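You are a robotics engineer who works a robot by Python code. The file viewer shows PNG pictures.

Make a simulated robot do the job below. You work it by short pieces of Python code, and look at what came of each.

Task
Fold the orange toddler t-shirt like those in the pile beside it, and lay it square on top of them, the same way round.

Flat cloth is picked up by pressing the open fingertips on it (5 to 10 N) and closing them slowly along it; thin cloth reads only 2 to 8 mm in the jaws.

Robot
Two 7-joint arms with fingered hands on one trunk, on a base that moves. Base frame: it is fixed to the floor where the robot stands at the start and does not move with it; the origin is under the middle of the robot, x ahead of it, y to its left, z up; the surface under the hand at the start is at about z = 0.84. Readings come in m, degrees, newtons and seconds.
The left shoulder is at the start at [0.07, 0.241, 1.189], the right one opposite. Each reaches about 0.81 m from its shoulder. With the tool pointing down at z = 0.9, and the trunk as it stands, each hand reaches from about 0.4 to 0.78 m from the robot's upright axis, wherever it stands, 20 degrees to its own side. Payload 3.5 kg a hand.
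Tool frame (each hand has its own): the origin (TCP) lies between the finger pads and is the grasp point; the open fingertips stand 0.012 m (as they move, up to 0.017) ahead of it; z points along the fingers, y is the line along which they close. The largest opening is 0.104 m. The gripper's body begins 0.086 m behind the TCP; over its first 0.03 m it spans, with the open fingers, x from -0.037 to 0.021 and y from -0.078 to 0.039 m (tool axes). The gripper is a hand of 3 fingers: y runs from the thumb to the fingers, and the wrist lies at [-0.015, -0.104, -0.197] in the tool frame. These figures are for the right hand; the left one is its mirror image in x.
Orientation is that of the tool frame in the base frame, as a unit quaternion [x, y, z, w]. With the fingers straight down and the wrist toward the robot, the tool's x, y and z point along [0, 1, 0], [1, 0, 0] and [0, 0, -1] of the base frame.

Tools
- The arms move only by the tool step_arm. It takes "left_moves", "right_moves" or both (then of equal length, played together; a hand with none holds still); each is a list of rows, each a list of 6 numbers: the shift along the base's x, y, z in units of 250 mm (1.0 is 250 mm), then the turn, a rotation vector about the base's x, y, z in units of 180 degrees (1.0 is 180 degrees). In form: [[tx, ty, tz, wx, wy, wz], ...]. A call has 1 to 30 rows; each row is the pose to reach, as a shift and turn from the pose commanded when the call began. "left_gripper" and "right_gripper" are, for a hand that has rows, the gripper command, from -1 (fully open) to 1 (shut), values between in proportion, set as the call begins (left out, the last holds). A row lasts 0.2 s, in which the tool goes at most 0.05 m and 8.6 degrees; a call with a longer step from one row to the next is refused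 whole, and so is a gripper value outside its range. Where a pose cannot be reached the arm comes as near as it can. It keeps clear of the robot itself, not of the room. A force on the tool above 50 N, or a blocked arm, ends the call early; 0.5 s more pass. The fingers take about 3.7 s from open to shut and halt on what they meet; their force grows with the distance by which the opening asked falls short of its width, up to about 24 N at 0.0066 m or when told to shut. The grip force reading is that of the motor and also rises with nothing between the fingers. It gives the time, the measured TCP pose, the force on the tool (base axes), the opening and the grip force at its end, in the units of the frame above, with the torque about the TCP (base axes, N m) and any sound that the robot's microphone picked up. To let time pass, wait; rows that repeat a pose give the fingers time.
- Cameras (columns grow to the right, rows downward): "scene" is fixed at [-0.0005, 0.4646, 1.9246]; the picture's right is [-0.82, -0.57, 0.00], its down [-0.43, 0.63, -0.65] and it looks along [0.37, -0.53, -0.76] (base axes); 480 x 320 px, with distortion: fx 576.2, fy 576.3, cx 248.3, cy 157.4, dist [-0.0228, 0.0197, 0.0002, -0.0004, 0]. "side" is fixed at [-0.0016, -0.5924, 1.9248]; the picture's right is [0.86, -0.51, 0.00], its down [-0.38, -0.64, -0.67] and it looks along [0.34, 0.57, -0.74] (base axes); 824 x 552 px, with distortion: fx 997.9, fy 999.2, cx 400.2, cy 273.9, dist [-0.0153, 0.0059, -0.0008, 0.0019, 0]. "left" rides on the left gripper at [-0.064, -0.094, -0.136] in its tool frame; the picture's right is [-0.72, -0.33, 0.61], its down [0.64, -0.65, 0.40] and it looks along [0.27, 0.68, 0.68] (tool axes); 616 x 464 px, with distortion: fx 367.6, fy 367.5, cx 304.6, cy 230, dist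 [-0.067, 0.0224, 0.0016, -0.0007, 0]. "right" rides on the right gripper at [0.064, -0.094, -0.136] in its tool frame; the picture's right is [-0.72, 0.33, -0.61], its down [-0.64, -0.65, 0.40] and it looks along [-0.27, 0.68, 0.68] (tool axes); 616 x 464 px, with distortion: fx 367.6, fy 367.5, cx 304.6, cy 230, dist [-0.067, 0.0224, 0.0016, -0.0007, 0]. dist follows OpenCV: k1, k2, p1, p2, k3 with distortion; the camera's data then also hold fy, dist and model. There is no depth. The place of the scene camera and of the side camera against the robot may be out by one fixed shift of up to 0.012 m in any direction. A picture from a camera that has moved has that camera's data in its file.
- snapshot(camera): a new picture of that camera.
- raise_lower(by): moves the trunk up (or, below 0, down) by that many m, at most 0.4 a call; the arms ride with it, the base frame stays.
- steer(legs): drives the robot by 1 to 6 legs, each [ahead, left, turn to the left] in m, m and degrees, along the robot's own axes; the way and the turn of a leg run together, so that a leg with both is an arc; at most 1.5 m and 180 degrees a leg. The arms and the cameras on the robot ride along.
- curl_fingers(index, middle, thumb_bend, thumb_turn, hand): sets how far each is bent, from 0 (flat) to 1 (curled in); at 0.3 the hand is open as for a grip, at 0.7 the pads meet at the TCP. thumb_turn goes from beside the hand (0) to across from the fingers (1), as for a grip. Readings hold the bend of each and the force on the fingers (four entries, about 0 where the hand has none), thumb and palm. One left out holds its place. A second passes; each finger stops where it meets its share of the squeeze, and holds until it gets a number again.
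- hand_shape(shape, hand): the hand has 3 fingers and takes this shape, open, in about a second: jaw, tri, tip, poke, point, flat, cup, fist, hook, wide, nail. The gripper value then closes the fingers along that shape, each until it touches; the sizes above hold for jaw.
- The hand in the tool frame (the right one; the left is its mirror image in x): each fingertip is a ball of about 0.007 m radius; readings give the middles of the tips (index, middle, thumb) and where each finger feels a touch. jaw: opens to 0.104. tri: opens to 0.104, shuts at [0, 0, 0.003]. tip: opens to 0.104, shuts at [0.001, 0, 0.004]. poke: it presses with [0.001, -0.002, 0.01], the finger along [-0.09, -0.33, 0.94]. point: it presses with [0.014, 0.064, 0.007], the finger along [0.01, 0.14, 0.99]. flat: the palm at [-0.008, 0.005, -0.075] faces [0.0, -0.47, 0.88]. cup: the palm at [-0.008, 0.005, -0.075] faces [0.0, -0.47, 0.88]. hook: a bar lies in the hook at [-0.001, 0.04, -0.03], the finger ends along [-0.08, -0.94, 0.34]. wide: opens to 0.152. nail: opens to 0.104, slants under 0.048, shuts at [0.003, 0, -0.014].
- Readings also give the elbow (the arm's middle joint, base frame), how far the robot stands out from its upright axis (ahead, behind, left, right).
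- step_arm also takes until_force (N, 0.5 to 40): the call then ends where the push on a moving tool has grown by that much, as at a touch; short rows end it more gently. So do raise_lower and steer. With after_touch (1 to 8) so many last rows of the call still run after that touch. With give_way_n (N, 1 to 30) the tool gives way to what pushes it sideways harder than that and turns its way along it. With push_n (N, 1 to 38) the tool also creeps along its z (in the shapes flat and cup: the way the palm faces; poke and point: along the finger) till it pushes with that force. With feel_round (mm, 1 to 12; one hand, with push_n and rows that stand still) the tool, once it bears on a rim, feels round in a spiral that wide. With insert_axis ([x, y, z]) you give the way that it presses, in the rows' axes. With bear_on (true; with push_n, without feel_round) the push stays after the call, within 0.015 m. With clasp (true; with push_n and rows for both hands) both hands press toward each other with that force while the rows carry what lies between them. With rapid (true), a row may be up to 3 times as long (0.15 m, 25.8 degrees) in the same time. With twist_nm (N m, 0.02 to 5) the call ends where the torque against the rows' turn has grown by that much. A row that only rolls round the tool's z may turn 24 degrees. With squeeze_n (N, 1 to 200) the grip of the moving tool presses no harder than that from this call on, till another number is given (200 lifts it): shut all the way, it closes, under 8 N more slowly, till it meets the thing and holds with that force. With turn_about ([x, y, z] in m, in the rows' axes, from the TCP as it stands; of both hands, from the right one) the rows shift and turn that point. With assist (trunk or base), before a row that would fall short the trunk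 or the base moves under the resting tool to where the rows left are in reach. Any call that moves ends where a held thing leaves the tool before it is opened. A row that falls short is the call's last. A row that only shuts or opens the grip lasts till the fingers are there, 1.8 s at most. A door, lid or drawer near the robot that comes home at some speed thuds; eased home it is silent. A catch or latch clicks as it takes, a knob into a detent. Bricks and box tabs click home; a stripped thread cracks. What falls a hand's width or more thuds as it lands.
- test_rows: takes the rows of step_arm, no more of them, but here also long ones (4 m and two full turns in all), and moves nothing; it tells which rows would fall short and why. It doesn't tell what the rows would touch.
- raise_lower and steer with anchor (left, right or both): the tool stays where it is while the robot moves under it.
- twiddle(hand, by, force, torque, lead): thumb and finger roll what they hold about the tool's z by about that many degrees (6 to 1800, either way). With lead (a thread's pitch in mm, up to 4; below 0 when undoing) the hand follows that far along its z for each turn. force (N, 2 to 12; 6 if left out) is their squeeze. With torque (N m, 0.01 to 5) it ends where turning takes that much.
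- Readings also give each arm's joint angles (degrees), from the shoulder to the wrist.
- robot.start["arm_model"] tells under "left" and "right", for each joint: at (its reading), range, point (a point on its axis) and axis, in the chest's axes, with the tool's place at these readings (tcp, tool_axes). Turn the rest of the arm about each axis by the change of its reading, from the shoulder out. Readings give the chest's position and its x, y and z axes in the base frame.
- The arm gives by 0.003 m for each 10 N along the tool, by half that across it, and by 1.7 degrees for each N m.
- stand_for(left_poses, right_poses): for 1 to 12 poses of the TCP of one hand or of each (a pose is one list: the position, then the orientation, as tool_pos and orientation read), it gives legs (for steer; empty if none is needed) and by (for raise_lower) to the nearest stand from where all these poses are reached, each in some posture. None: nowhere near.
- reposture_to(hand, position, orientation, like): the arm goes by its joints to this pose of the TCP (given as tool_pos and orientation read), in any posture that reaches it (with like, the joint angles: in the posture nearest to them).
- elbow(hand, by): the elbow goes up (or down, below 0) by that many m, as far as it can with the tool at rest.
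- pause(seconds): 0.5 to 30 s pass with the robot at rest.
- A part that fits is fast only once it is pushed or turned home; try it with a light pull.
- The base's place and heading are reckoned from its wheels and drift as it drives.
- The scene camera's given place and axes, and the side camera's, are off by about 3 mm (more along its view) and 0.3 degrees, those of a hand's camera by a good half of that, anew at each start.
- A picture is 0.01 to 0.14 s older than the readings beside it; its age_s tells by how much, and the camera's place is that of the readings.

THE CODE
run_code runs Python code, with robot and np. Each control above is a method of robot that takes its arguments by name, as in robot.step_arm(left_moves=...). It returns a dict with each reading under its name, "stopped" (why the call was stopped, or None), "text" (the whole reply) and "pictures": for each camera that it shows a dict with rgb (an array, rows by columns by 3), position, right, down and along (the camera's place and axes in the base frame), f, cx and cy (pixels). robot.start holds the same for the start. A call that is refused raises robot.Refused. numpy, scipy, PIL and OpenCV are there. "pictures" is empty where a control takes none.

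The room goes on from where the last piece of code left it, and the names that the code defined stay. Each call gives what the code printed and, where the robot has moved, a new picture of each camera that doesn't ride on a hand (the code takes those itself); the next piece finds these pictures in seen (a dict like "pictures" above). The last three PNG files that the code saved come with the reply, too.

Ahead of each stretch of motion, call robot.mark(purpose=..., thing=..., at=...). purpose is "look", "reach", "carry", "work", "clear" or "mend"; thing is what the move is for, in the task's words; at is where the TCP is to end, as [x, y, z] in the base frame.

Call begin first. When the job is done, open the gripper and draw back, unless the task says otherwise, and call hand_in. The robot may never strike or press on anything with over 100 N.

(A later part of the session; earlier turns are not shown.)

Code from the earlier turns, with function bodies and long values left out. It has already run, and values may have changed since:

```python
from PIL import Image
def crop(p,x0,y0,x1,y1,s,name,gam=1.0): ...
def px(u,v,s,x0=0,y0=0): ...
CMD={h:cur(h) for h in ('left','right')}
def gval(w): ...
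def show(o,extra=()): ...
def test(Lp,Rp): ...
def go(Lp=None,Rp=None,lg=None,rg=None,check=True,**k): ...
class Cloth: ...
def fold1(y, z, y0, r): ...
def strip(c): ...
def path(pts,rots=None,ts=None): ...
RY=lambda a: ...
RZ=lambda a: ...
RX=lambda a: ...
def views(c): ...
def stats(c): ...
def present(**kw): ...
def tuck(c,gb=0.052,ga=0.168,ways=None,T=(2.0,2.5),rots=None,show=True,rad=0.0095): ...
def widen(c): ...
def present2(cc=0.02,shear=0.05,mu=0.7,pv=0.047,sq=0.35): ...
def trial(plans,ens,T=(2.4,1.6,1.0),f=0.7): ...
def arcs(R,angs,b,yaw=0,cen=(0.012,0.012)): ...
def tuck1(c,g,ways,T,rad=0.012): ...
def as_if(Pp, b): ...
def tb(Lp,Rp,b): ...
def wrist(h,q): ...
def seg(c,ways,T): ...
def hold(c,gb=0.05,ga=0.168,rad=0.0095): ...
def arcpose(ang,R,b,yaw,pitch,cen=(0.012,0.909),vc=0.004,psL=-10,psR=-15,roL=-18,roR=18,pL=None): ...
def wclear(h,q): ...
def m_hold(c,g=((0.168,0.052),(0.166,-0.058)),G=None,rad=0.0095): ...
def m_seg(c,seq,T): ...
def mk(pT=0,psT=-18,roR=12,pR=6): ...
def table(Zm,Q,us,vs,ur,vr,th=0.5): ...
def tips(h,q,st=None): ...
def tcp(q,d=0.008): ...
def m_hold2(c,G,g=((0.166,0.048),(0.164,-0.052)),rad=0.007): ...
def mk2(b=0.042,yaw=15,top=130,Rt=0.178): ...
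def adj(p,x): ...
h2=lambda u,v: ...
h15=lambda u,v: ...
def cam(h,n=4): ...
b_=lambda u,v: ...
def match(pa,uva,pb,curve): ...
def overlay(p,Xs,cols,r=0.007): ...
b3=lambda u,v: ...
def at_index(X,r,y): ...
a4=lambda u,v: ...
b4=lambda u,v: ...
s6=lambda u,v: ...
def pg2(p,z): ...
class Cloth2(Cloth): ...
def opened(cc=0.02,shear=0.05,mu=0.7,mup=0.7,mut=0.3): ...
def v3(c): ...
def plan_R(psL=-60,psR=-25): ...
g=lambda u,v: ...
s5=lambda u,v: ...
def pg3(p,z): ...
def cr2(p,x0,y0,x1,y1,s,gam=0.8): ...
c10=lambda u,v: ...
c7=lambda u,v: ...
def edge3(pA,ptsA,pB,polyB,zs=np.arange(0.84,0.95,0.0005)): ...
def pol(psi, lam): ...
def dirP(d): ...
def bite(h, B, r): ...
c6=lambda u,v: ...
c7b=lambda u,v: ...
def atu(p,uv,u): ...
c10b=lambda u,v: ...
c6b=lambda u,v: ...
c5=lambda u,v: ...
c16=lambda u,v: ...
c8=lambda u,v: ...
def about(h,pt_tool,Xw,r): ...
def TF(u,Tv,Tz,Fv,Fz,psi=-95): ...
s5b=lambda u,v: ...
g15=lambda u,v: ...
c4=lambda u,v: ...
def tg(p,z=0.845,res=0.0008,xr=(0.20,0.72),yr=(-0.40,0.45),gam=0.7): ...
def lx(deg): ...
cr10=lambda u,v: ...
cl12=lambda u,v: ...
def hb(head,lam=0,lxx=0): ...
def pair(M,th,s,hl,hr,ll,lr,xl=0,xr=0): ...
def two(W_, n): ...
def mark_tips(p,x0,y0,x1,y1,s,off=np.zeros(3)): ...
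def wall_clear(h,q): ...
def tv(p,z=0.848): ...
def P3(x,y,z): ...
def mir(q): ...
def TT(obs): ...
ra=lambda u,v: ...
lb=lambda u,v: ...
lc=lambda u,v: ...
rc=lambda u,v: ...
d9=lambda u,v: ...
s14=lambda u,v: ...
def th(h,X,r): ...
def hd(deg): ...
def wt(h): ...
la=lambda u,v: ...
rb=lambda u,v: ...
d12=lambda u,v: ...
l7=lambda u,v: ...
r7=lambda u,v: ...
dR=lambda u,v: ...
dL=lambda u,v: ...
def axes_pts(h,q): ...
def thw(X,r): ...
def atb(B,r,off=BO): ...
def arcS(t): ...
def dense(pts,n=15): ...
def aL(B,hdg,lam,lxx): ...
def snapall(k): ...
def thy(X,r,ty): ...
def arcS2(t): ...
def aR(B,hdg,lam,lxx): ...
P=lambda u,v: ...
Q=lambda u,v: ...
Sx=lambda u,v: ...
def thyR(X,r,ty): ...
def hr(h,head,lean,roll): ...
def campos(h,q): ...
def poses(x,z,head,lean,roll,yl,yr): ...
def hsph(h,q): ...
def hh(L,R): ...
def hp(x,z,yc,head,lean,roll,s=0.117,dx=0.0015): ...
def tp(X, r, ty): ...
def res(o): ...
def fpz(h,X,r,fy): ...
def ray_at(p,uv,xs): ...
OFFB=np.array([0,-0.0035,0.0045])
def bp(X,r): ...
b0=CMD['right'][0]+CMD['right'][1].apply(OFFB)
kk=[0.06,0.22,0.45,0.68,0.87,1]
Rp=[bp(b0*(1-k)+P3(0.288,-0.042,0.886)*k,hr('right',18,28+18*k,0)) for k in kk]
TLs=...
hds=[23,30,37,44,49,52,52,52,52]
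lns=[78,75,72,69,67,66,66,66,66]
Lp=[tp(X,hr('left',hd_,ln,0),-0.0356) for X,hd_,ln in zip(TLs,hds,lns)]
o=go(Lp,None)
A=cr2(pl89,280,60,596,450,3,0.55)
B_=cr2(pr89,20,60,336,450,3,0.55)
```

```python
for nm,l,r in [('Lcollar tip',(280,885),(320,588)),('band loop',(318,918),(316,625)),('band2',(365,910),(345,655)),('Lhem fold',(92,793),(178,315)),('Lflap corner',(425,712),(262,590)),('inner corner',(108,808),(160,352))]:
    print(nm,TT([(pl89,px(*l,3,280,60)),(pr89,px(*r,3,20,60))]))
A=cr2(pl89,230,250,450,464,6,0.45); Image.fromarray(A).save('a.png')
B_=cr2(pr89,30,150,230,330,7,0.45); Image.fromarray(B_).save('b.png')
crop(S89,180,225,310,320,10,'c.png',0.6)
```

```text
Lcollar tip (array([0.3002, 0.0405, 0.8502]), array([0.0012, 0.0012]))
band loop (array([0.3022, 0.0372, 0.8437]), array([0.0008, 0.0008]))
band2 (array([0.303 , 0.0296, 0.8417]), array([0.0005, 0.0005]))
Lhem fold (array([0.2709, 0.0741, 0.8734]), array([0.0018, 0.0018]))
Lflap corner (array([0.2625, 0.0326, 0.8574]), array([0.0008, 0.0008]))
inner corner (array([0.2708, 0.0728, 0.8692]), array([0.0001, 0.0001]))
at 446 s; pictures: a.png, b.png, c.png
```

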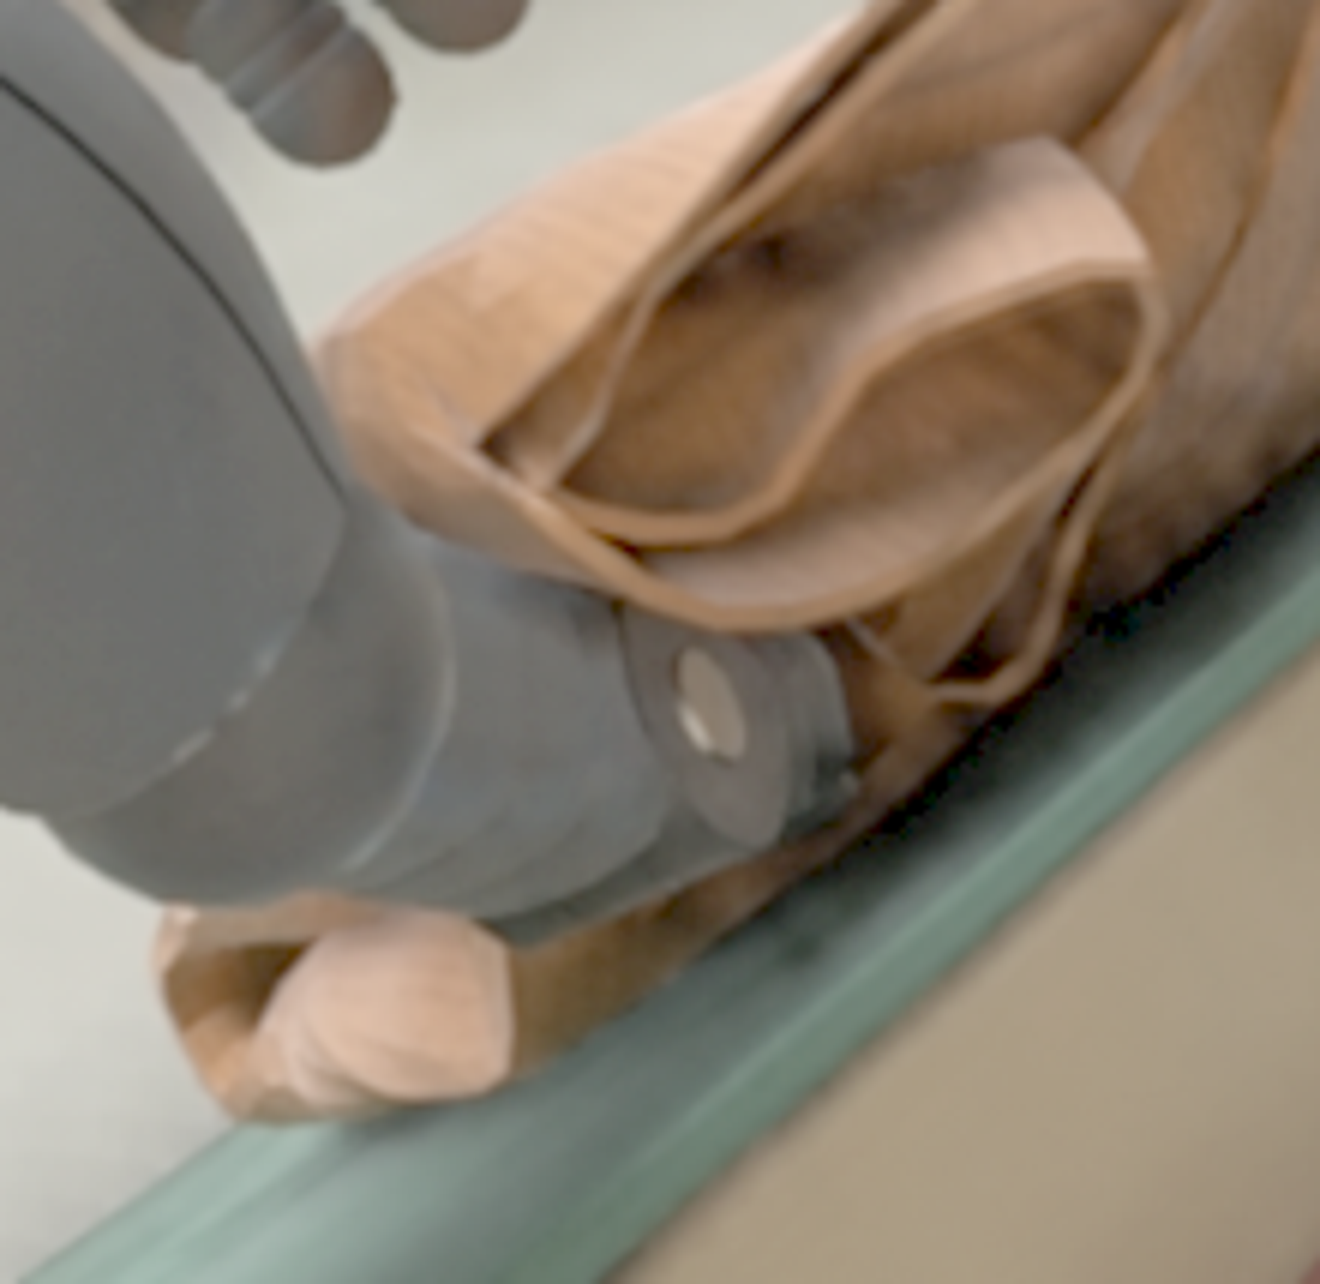

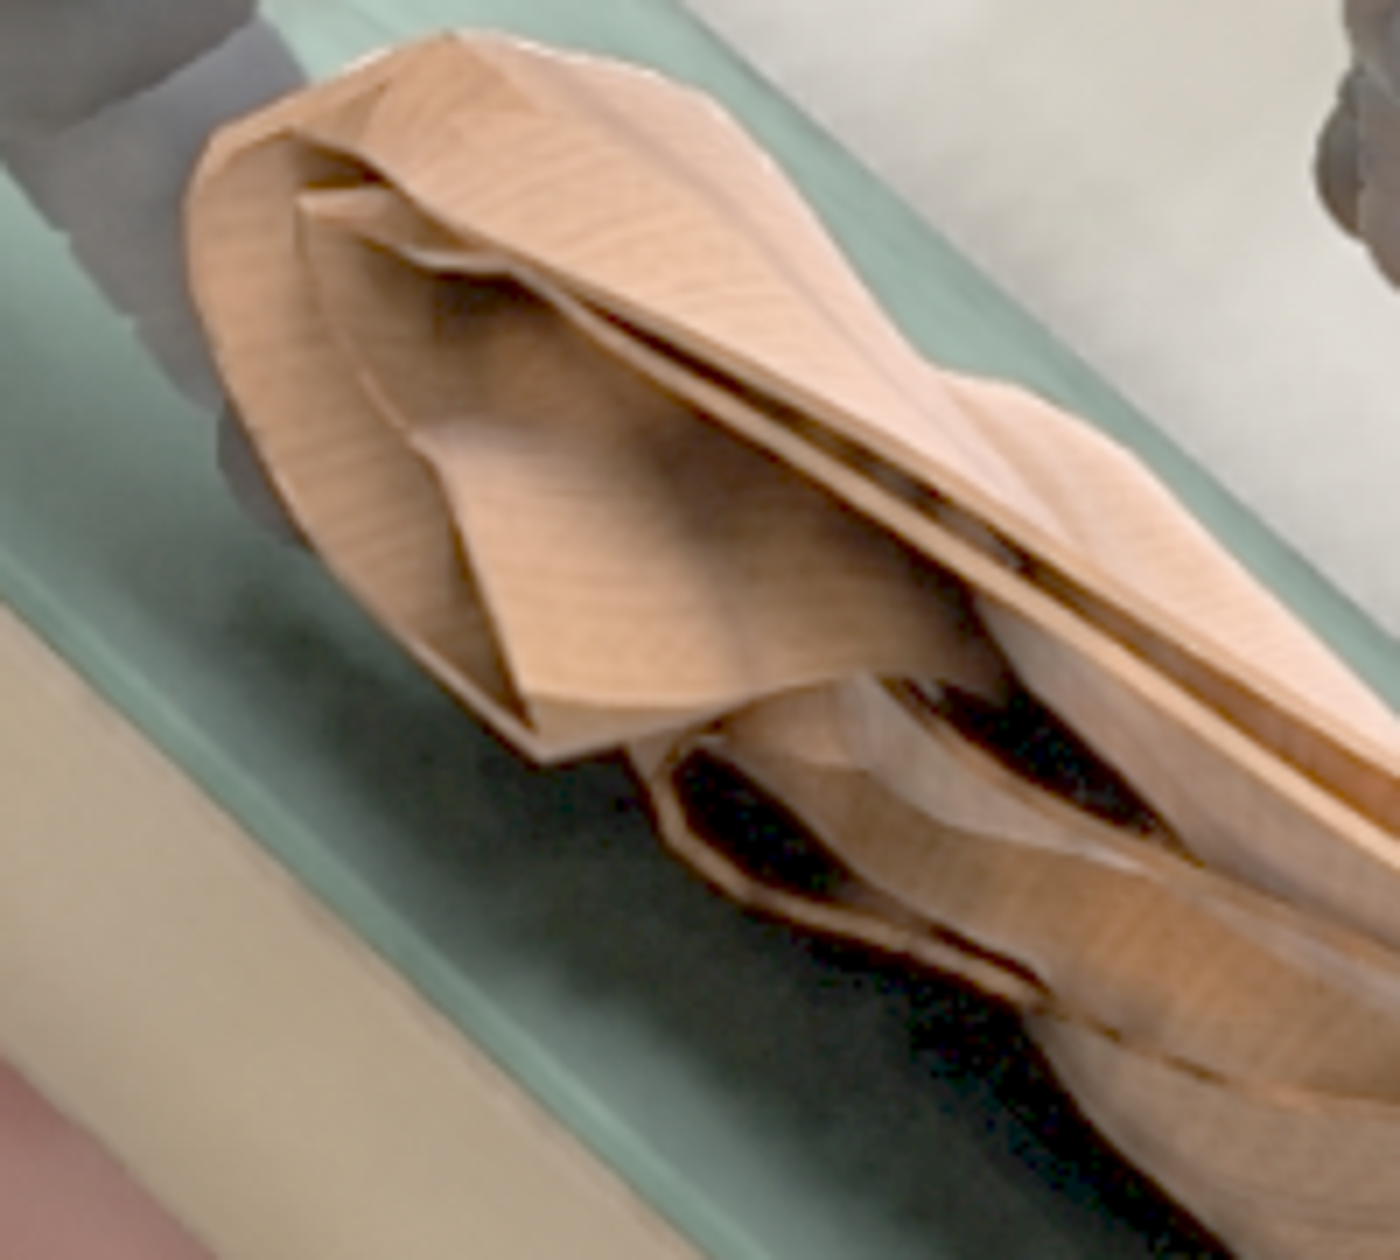

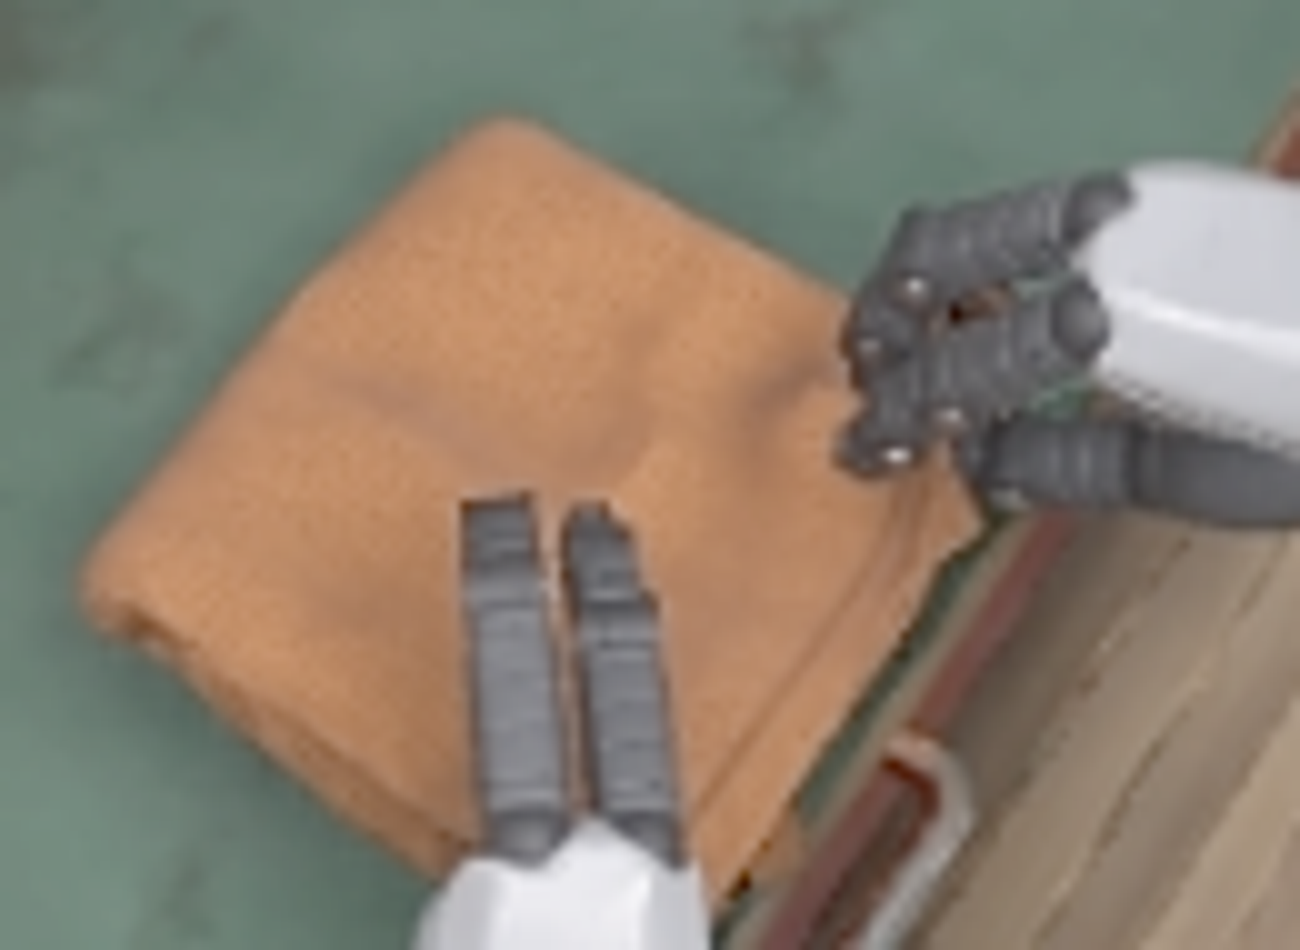

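```python
TLs=[(0.302,0.052,0.855),(0.300,0.051,0.859),(0.295,0.051,0.862),(0.289,0.053,0.864),(0.283,0.055,0.864),(0.278,0.057,0.863),(0.275,0.058,0.862)]
lns=[67,69,71,73,75,76,76]; hds=[52,51,50,48,46,45,45]
Lp=[tp(X,hr('left',hd_,ln,0),-0.0356) for X,hd_,ln in zip(TLs,hds,lns)]
o=go(Lp,None); show(o)
print(np.round(wt('left'),4))
snapall(90)
A=cr2(pl90,240,110,556,464,3,0.5); B_=cr2(pr90,20,96,336,450,3,0.5)
Image.fromarray(np.hstack([A,B_])).save('b.png')
```

```text
t 447.3 stopped None
left [0.2785, 0.0541, 0.8965] F [-0.3, 1.6, -3.1] open 0.0565 gf 0.0 ff [0.0, 0.0, 0.1, 0.1, 0.0, 0.1] tips [[-0.0058, 0.0349, 0.0042], [0.0105, 0.0353, 0.0042], [-0.0004, -0.0361, 0.0033]]
right [0.2873, -0.0418, 0.8912] F [0.3, -0.7, -1.1] open 0.0 gf 23.4 ff [0.0, 0.1, 0.0, 0.0, 0.0, 0.0] tips [[0.0071, 0.0043, 0.0035], [-0.0105, 0.0035, 0.0064], [-0.0006, -0.0105, 0.0038]]
[[0.2833 0.0412 0.9294]
 [0.2948 0.0527 0.9298]
 [0.2743 0.0577 0.8607]]
at 447 s; pictures: scene, side, a.png, b.png
```

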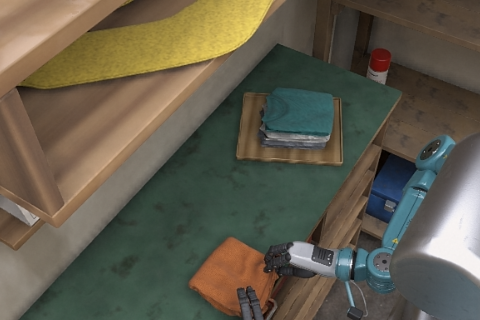

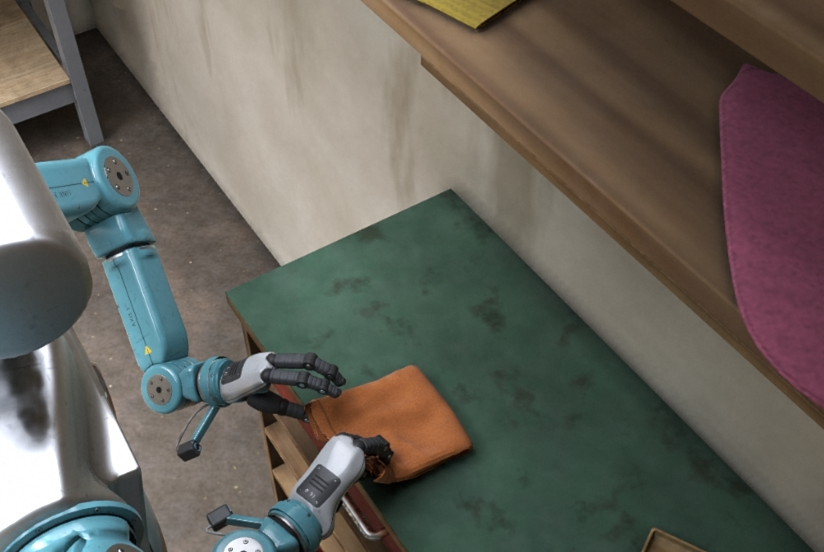

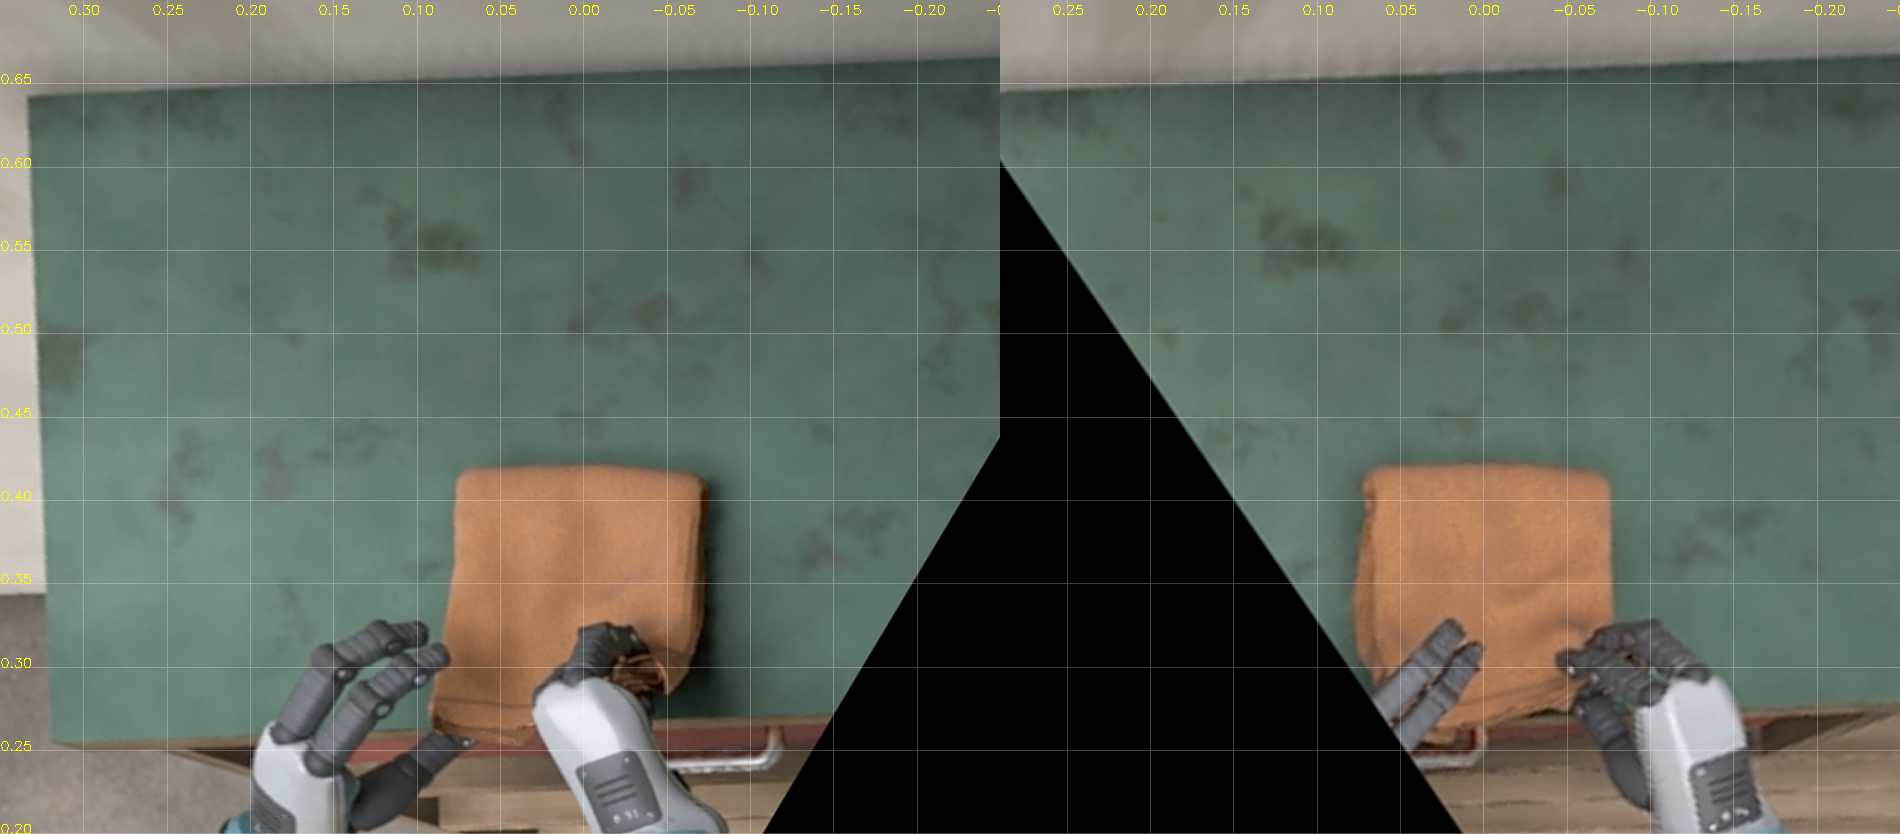

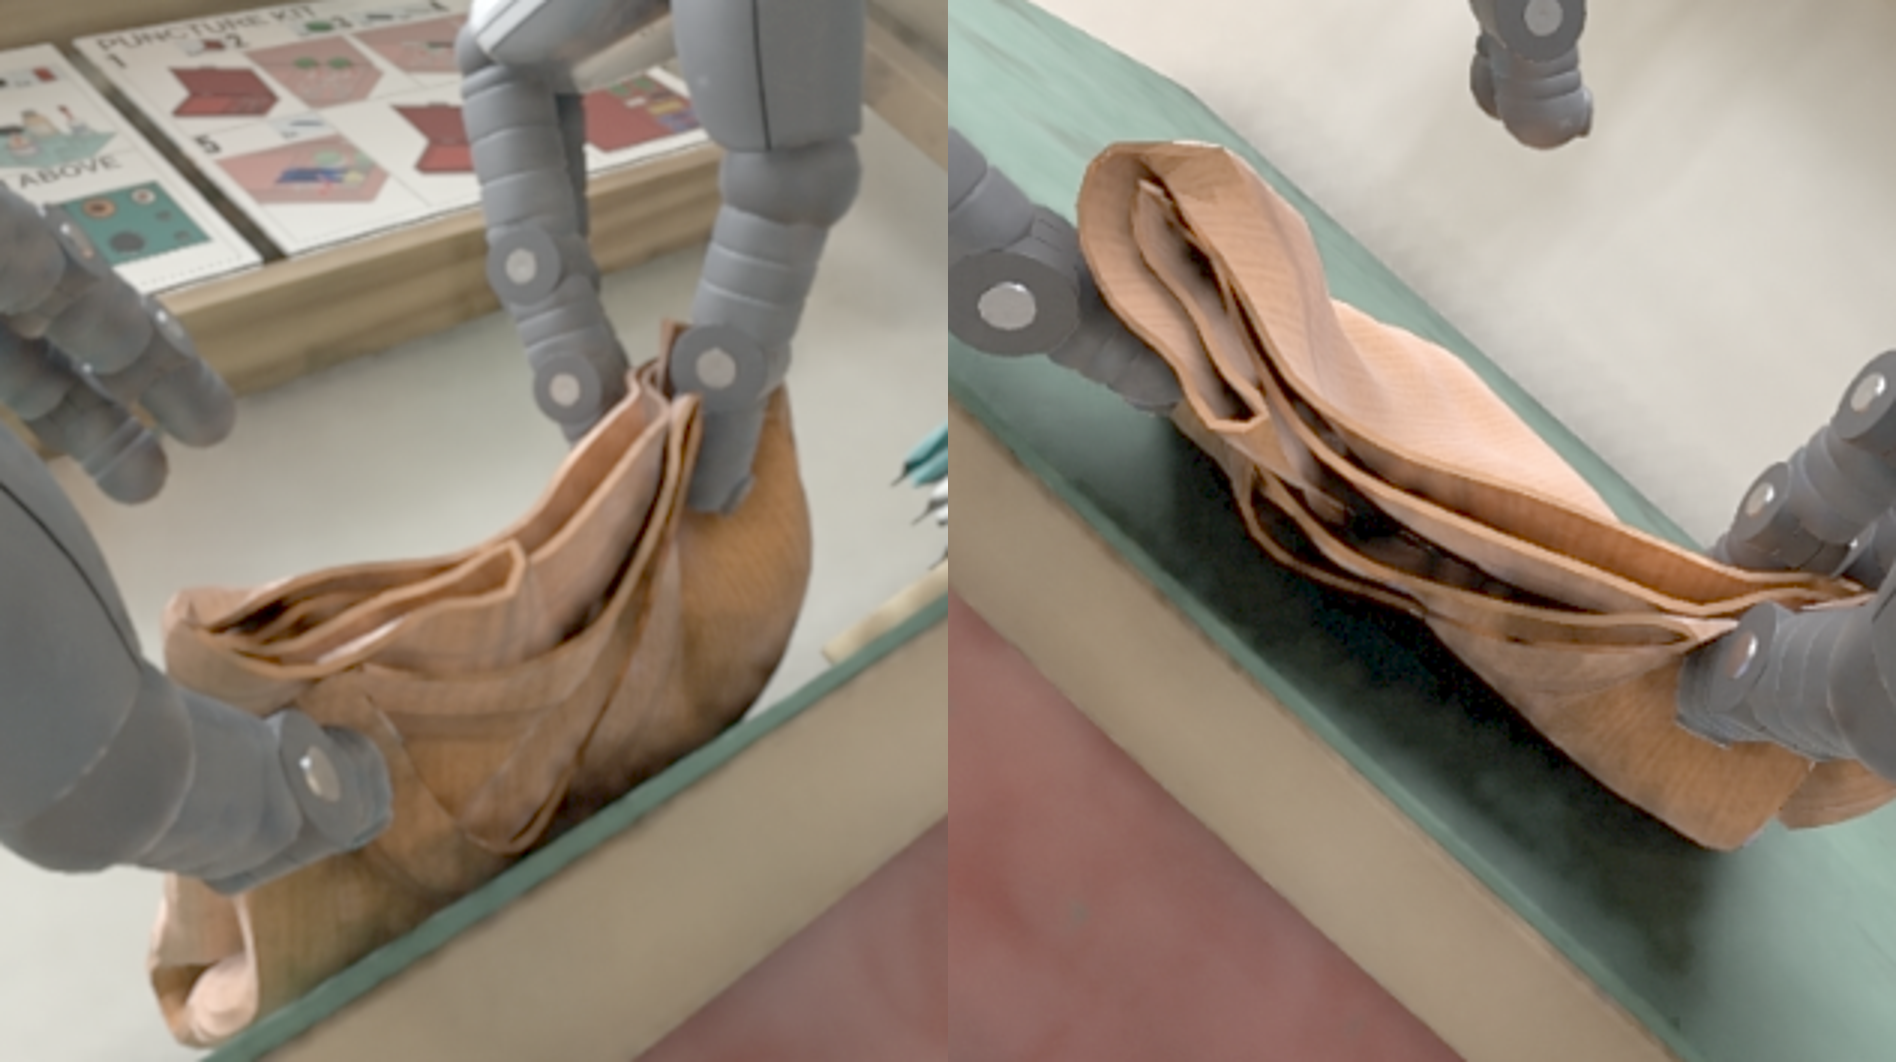

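```python
for nm,l,r in [('Lflap corner',(520,548),(318,415)),('Lhem fold',(212,630),(195,172)),('Lflap/collar',(555,645),(390,515)),('band join',(378,705),(305,470)),('band low',(480,842),(345,565)),('Rcollar tip',(690,397),(745,625))]:
    print(nm,TT([(pl90,px(*l,3,240,110)),(pr90,px(*r,3,20,96))]))
print('L tip',ray_at(pl90,px(365,668,3,240,110),[0.26,0.265,0.27,0.275,0.28]))
print('L sh edge',ray_at(pl90,px(305,690,3,240,110),[0.26,0.265,0.27,0.275,0.28]))
A=cr2(pl90,280,290,440,430,8,0.45); Image.fromarray(A).save('a.png')
B_=cr2(pr90,40,170,190,310,8,0.45); Image.fromarray(B_).save('b.png')
```

```text
Lflap corner (array([0.2487, 0.0264, 0.8725]), array([0.001, 0.001]))
Lhem fold (array([0.2588, 0.0678, 0.8829]), array([0.0007, 0.0007]))
Lflap/collar (array([0.2695, 0.0169, 0.8624]), array([0.0008, 0.0008]))
band join (array([0.2789, 0.0386, 0.8621]), array([0.0069, 0.0069]))
band low (array([0.301 , 0.0281, 0.8431]), array([0.0027, 0.0027]))
Rcollar tip (array([ 0.2622, -0.0327,  0.8871]), array([0.0005, 0.0005]))
L tip [[0.26, 0.05, 0.869], [0.265, 0.048, 0.87], [0.27, 0.046, 0.871], [0.275, 0.043, 0.873], [0.28, 0.041, 0.874]]
L sh edge [[0.26, 0.06, 0.87], [0.265, 0.058, 0.871], [0.27, 0.056, 0.872], [0.275, 0.053, 0.874], [0.28, 0.051, 0.875]]
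at 447 s; pictures: a.png, b.png
```

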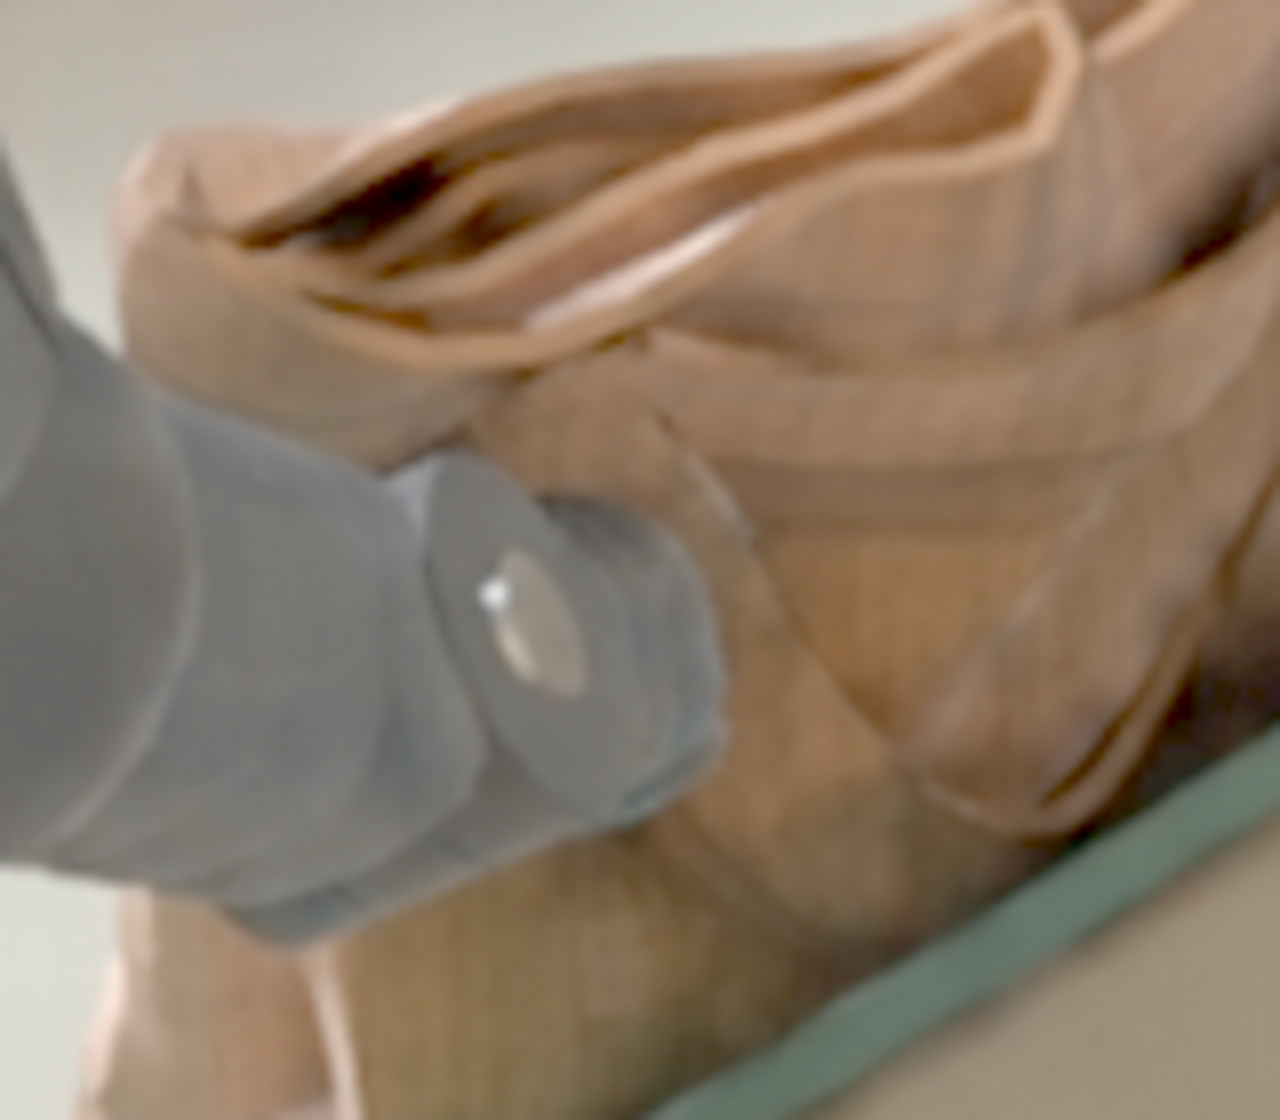

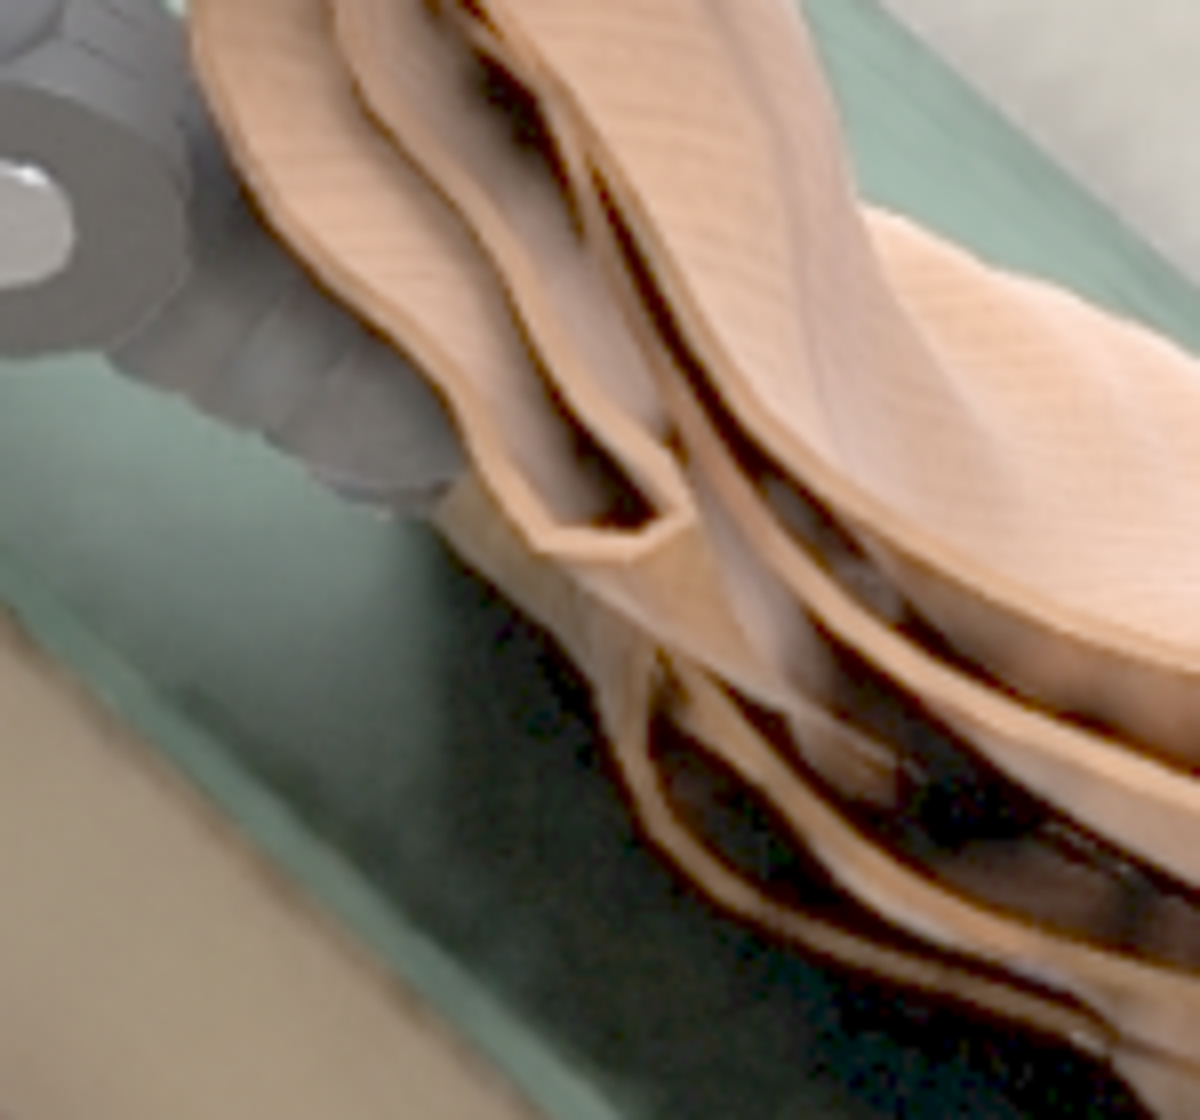

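```python
RW=[((0.284,-0.044,0.884),48),((0.276,-0.049,0.880),53),((0.266,-0.054,0.874),58),((0.256,-0.059,0.867),63),((0.247,-0.064,0.860),67),((0.241,-0.067,0.857),70),((0.240,-0.068,0.856),70),((0.240,-0.068,0.856),70),((0.240,-0.068,0.856),70),((0.240,-0.068,0.856),70)]
Rp=[bp(X,hr('right',18,ln,0)) for X,ln in RW]
TLs=[(0.272,0.057,0.861),(0.265,0.054,0.860),(0.256,0.050,0.857),(0.247,0.046,0.852),(0.239,0.043,0.846),(0.233,0.040,0.839),(0.230,0.039,0.829),(0.229,0.039,0.818),(0.231,0.039,0.809),(0.236,0.039,0.804)]
Lp=[tp(X,hr('left',45+min(i,8)*1.5,76,0),-0.0356-0.011*min(1,(i+1)/4)) for i,X in enumerate(TLs)]
print(np.round([hh(l,r) for l,r in zip(Lp,Rp)],3), np.round(Lp[-1][0]+Lp[-1][1].apply([0,0.046,0.004]),3))
print(res(test(Lp,Rp)))
```

```text
[0.056 0.058 0.059 0.061 0.063 0.062 0.06  0.059 0.059 0.059] [0.249 0.019 0.894]
['ok', 'ok']
at 447 s; pictures: scene, side
```

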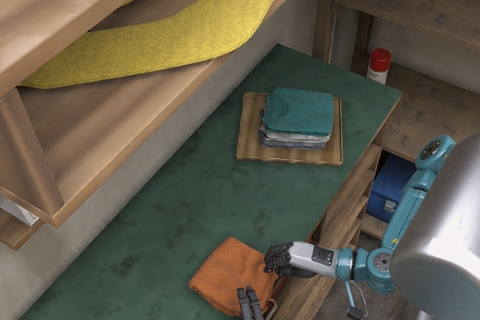

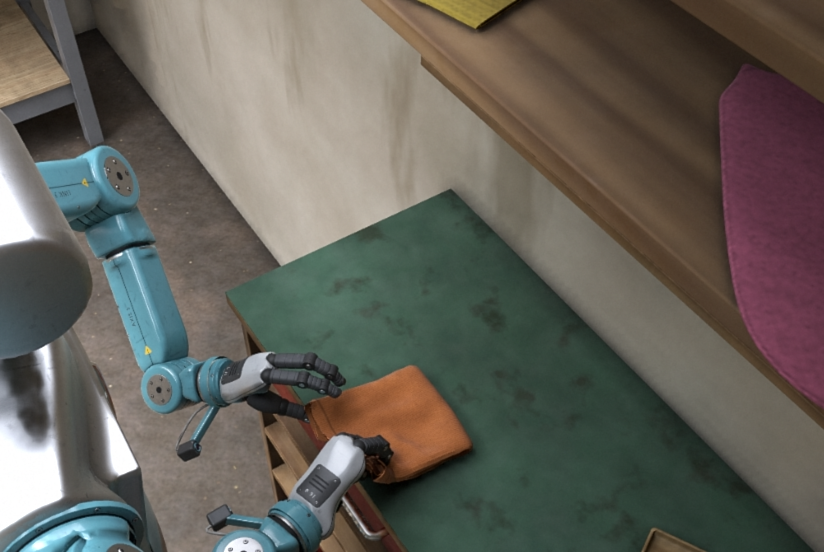

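```python
o=go(Lp[:6],Rp[:6],gval(0.078),None); show(o)
print(np.round(wt('left'),4),np.round(wt('right'),4))
snapall(91)
A=cr2(pl91,240,110,556,464,3,0.5); B_=cr2(pr91,20,96,336,450,3,0.5)
Image.fromarray(np.hstack([A,B_])).save('b.png')
```

```text
t 449.0 stopped None
left [0.2377, 0.0329, 0.8845] F [-0.5, 1.3, -3.7] open 0.081 gf 0.0 ff [0.0, 0.1, 0.0, 0.1, 0.1, 0.1] tips [[-0.0064, 0.0455, 0.0038], [0.0115, 0.0464, 0.004], [-0.0002, -0.0468, 0.0035]]
right [0.2379, -0.0672, 0.861] F [1.4, -2.0, -0.6] open 0.0 gf 23.9 ff [0.0, 0.0, 0.0, 0.1, 0.0, 0.0] tips [[0.0071, 0.0043, 0.0035], [-0.012, 0.0038, 0.0056], [-0.0006, -0.0091, 0.0044]]
[[0.2414 0.0175 0.9278]
 [0.2559 0.0281 0.9286]
 [0.2329 0.0389 0.8382]] [[ 0.2402 -0.059   0.8638]
 [ 0.2478 -0.0766  0.8626]
 [ 0.239  -0.0675  0.8509]]
at 449 s; pictures: scene, side, a.png, b.png
```

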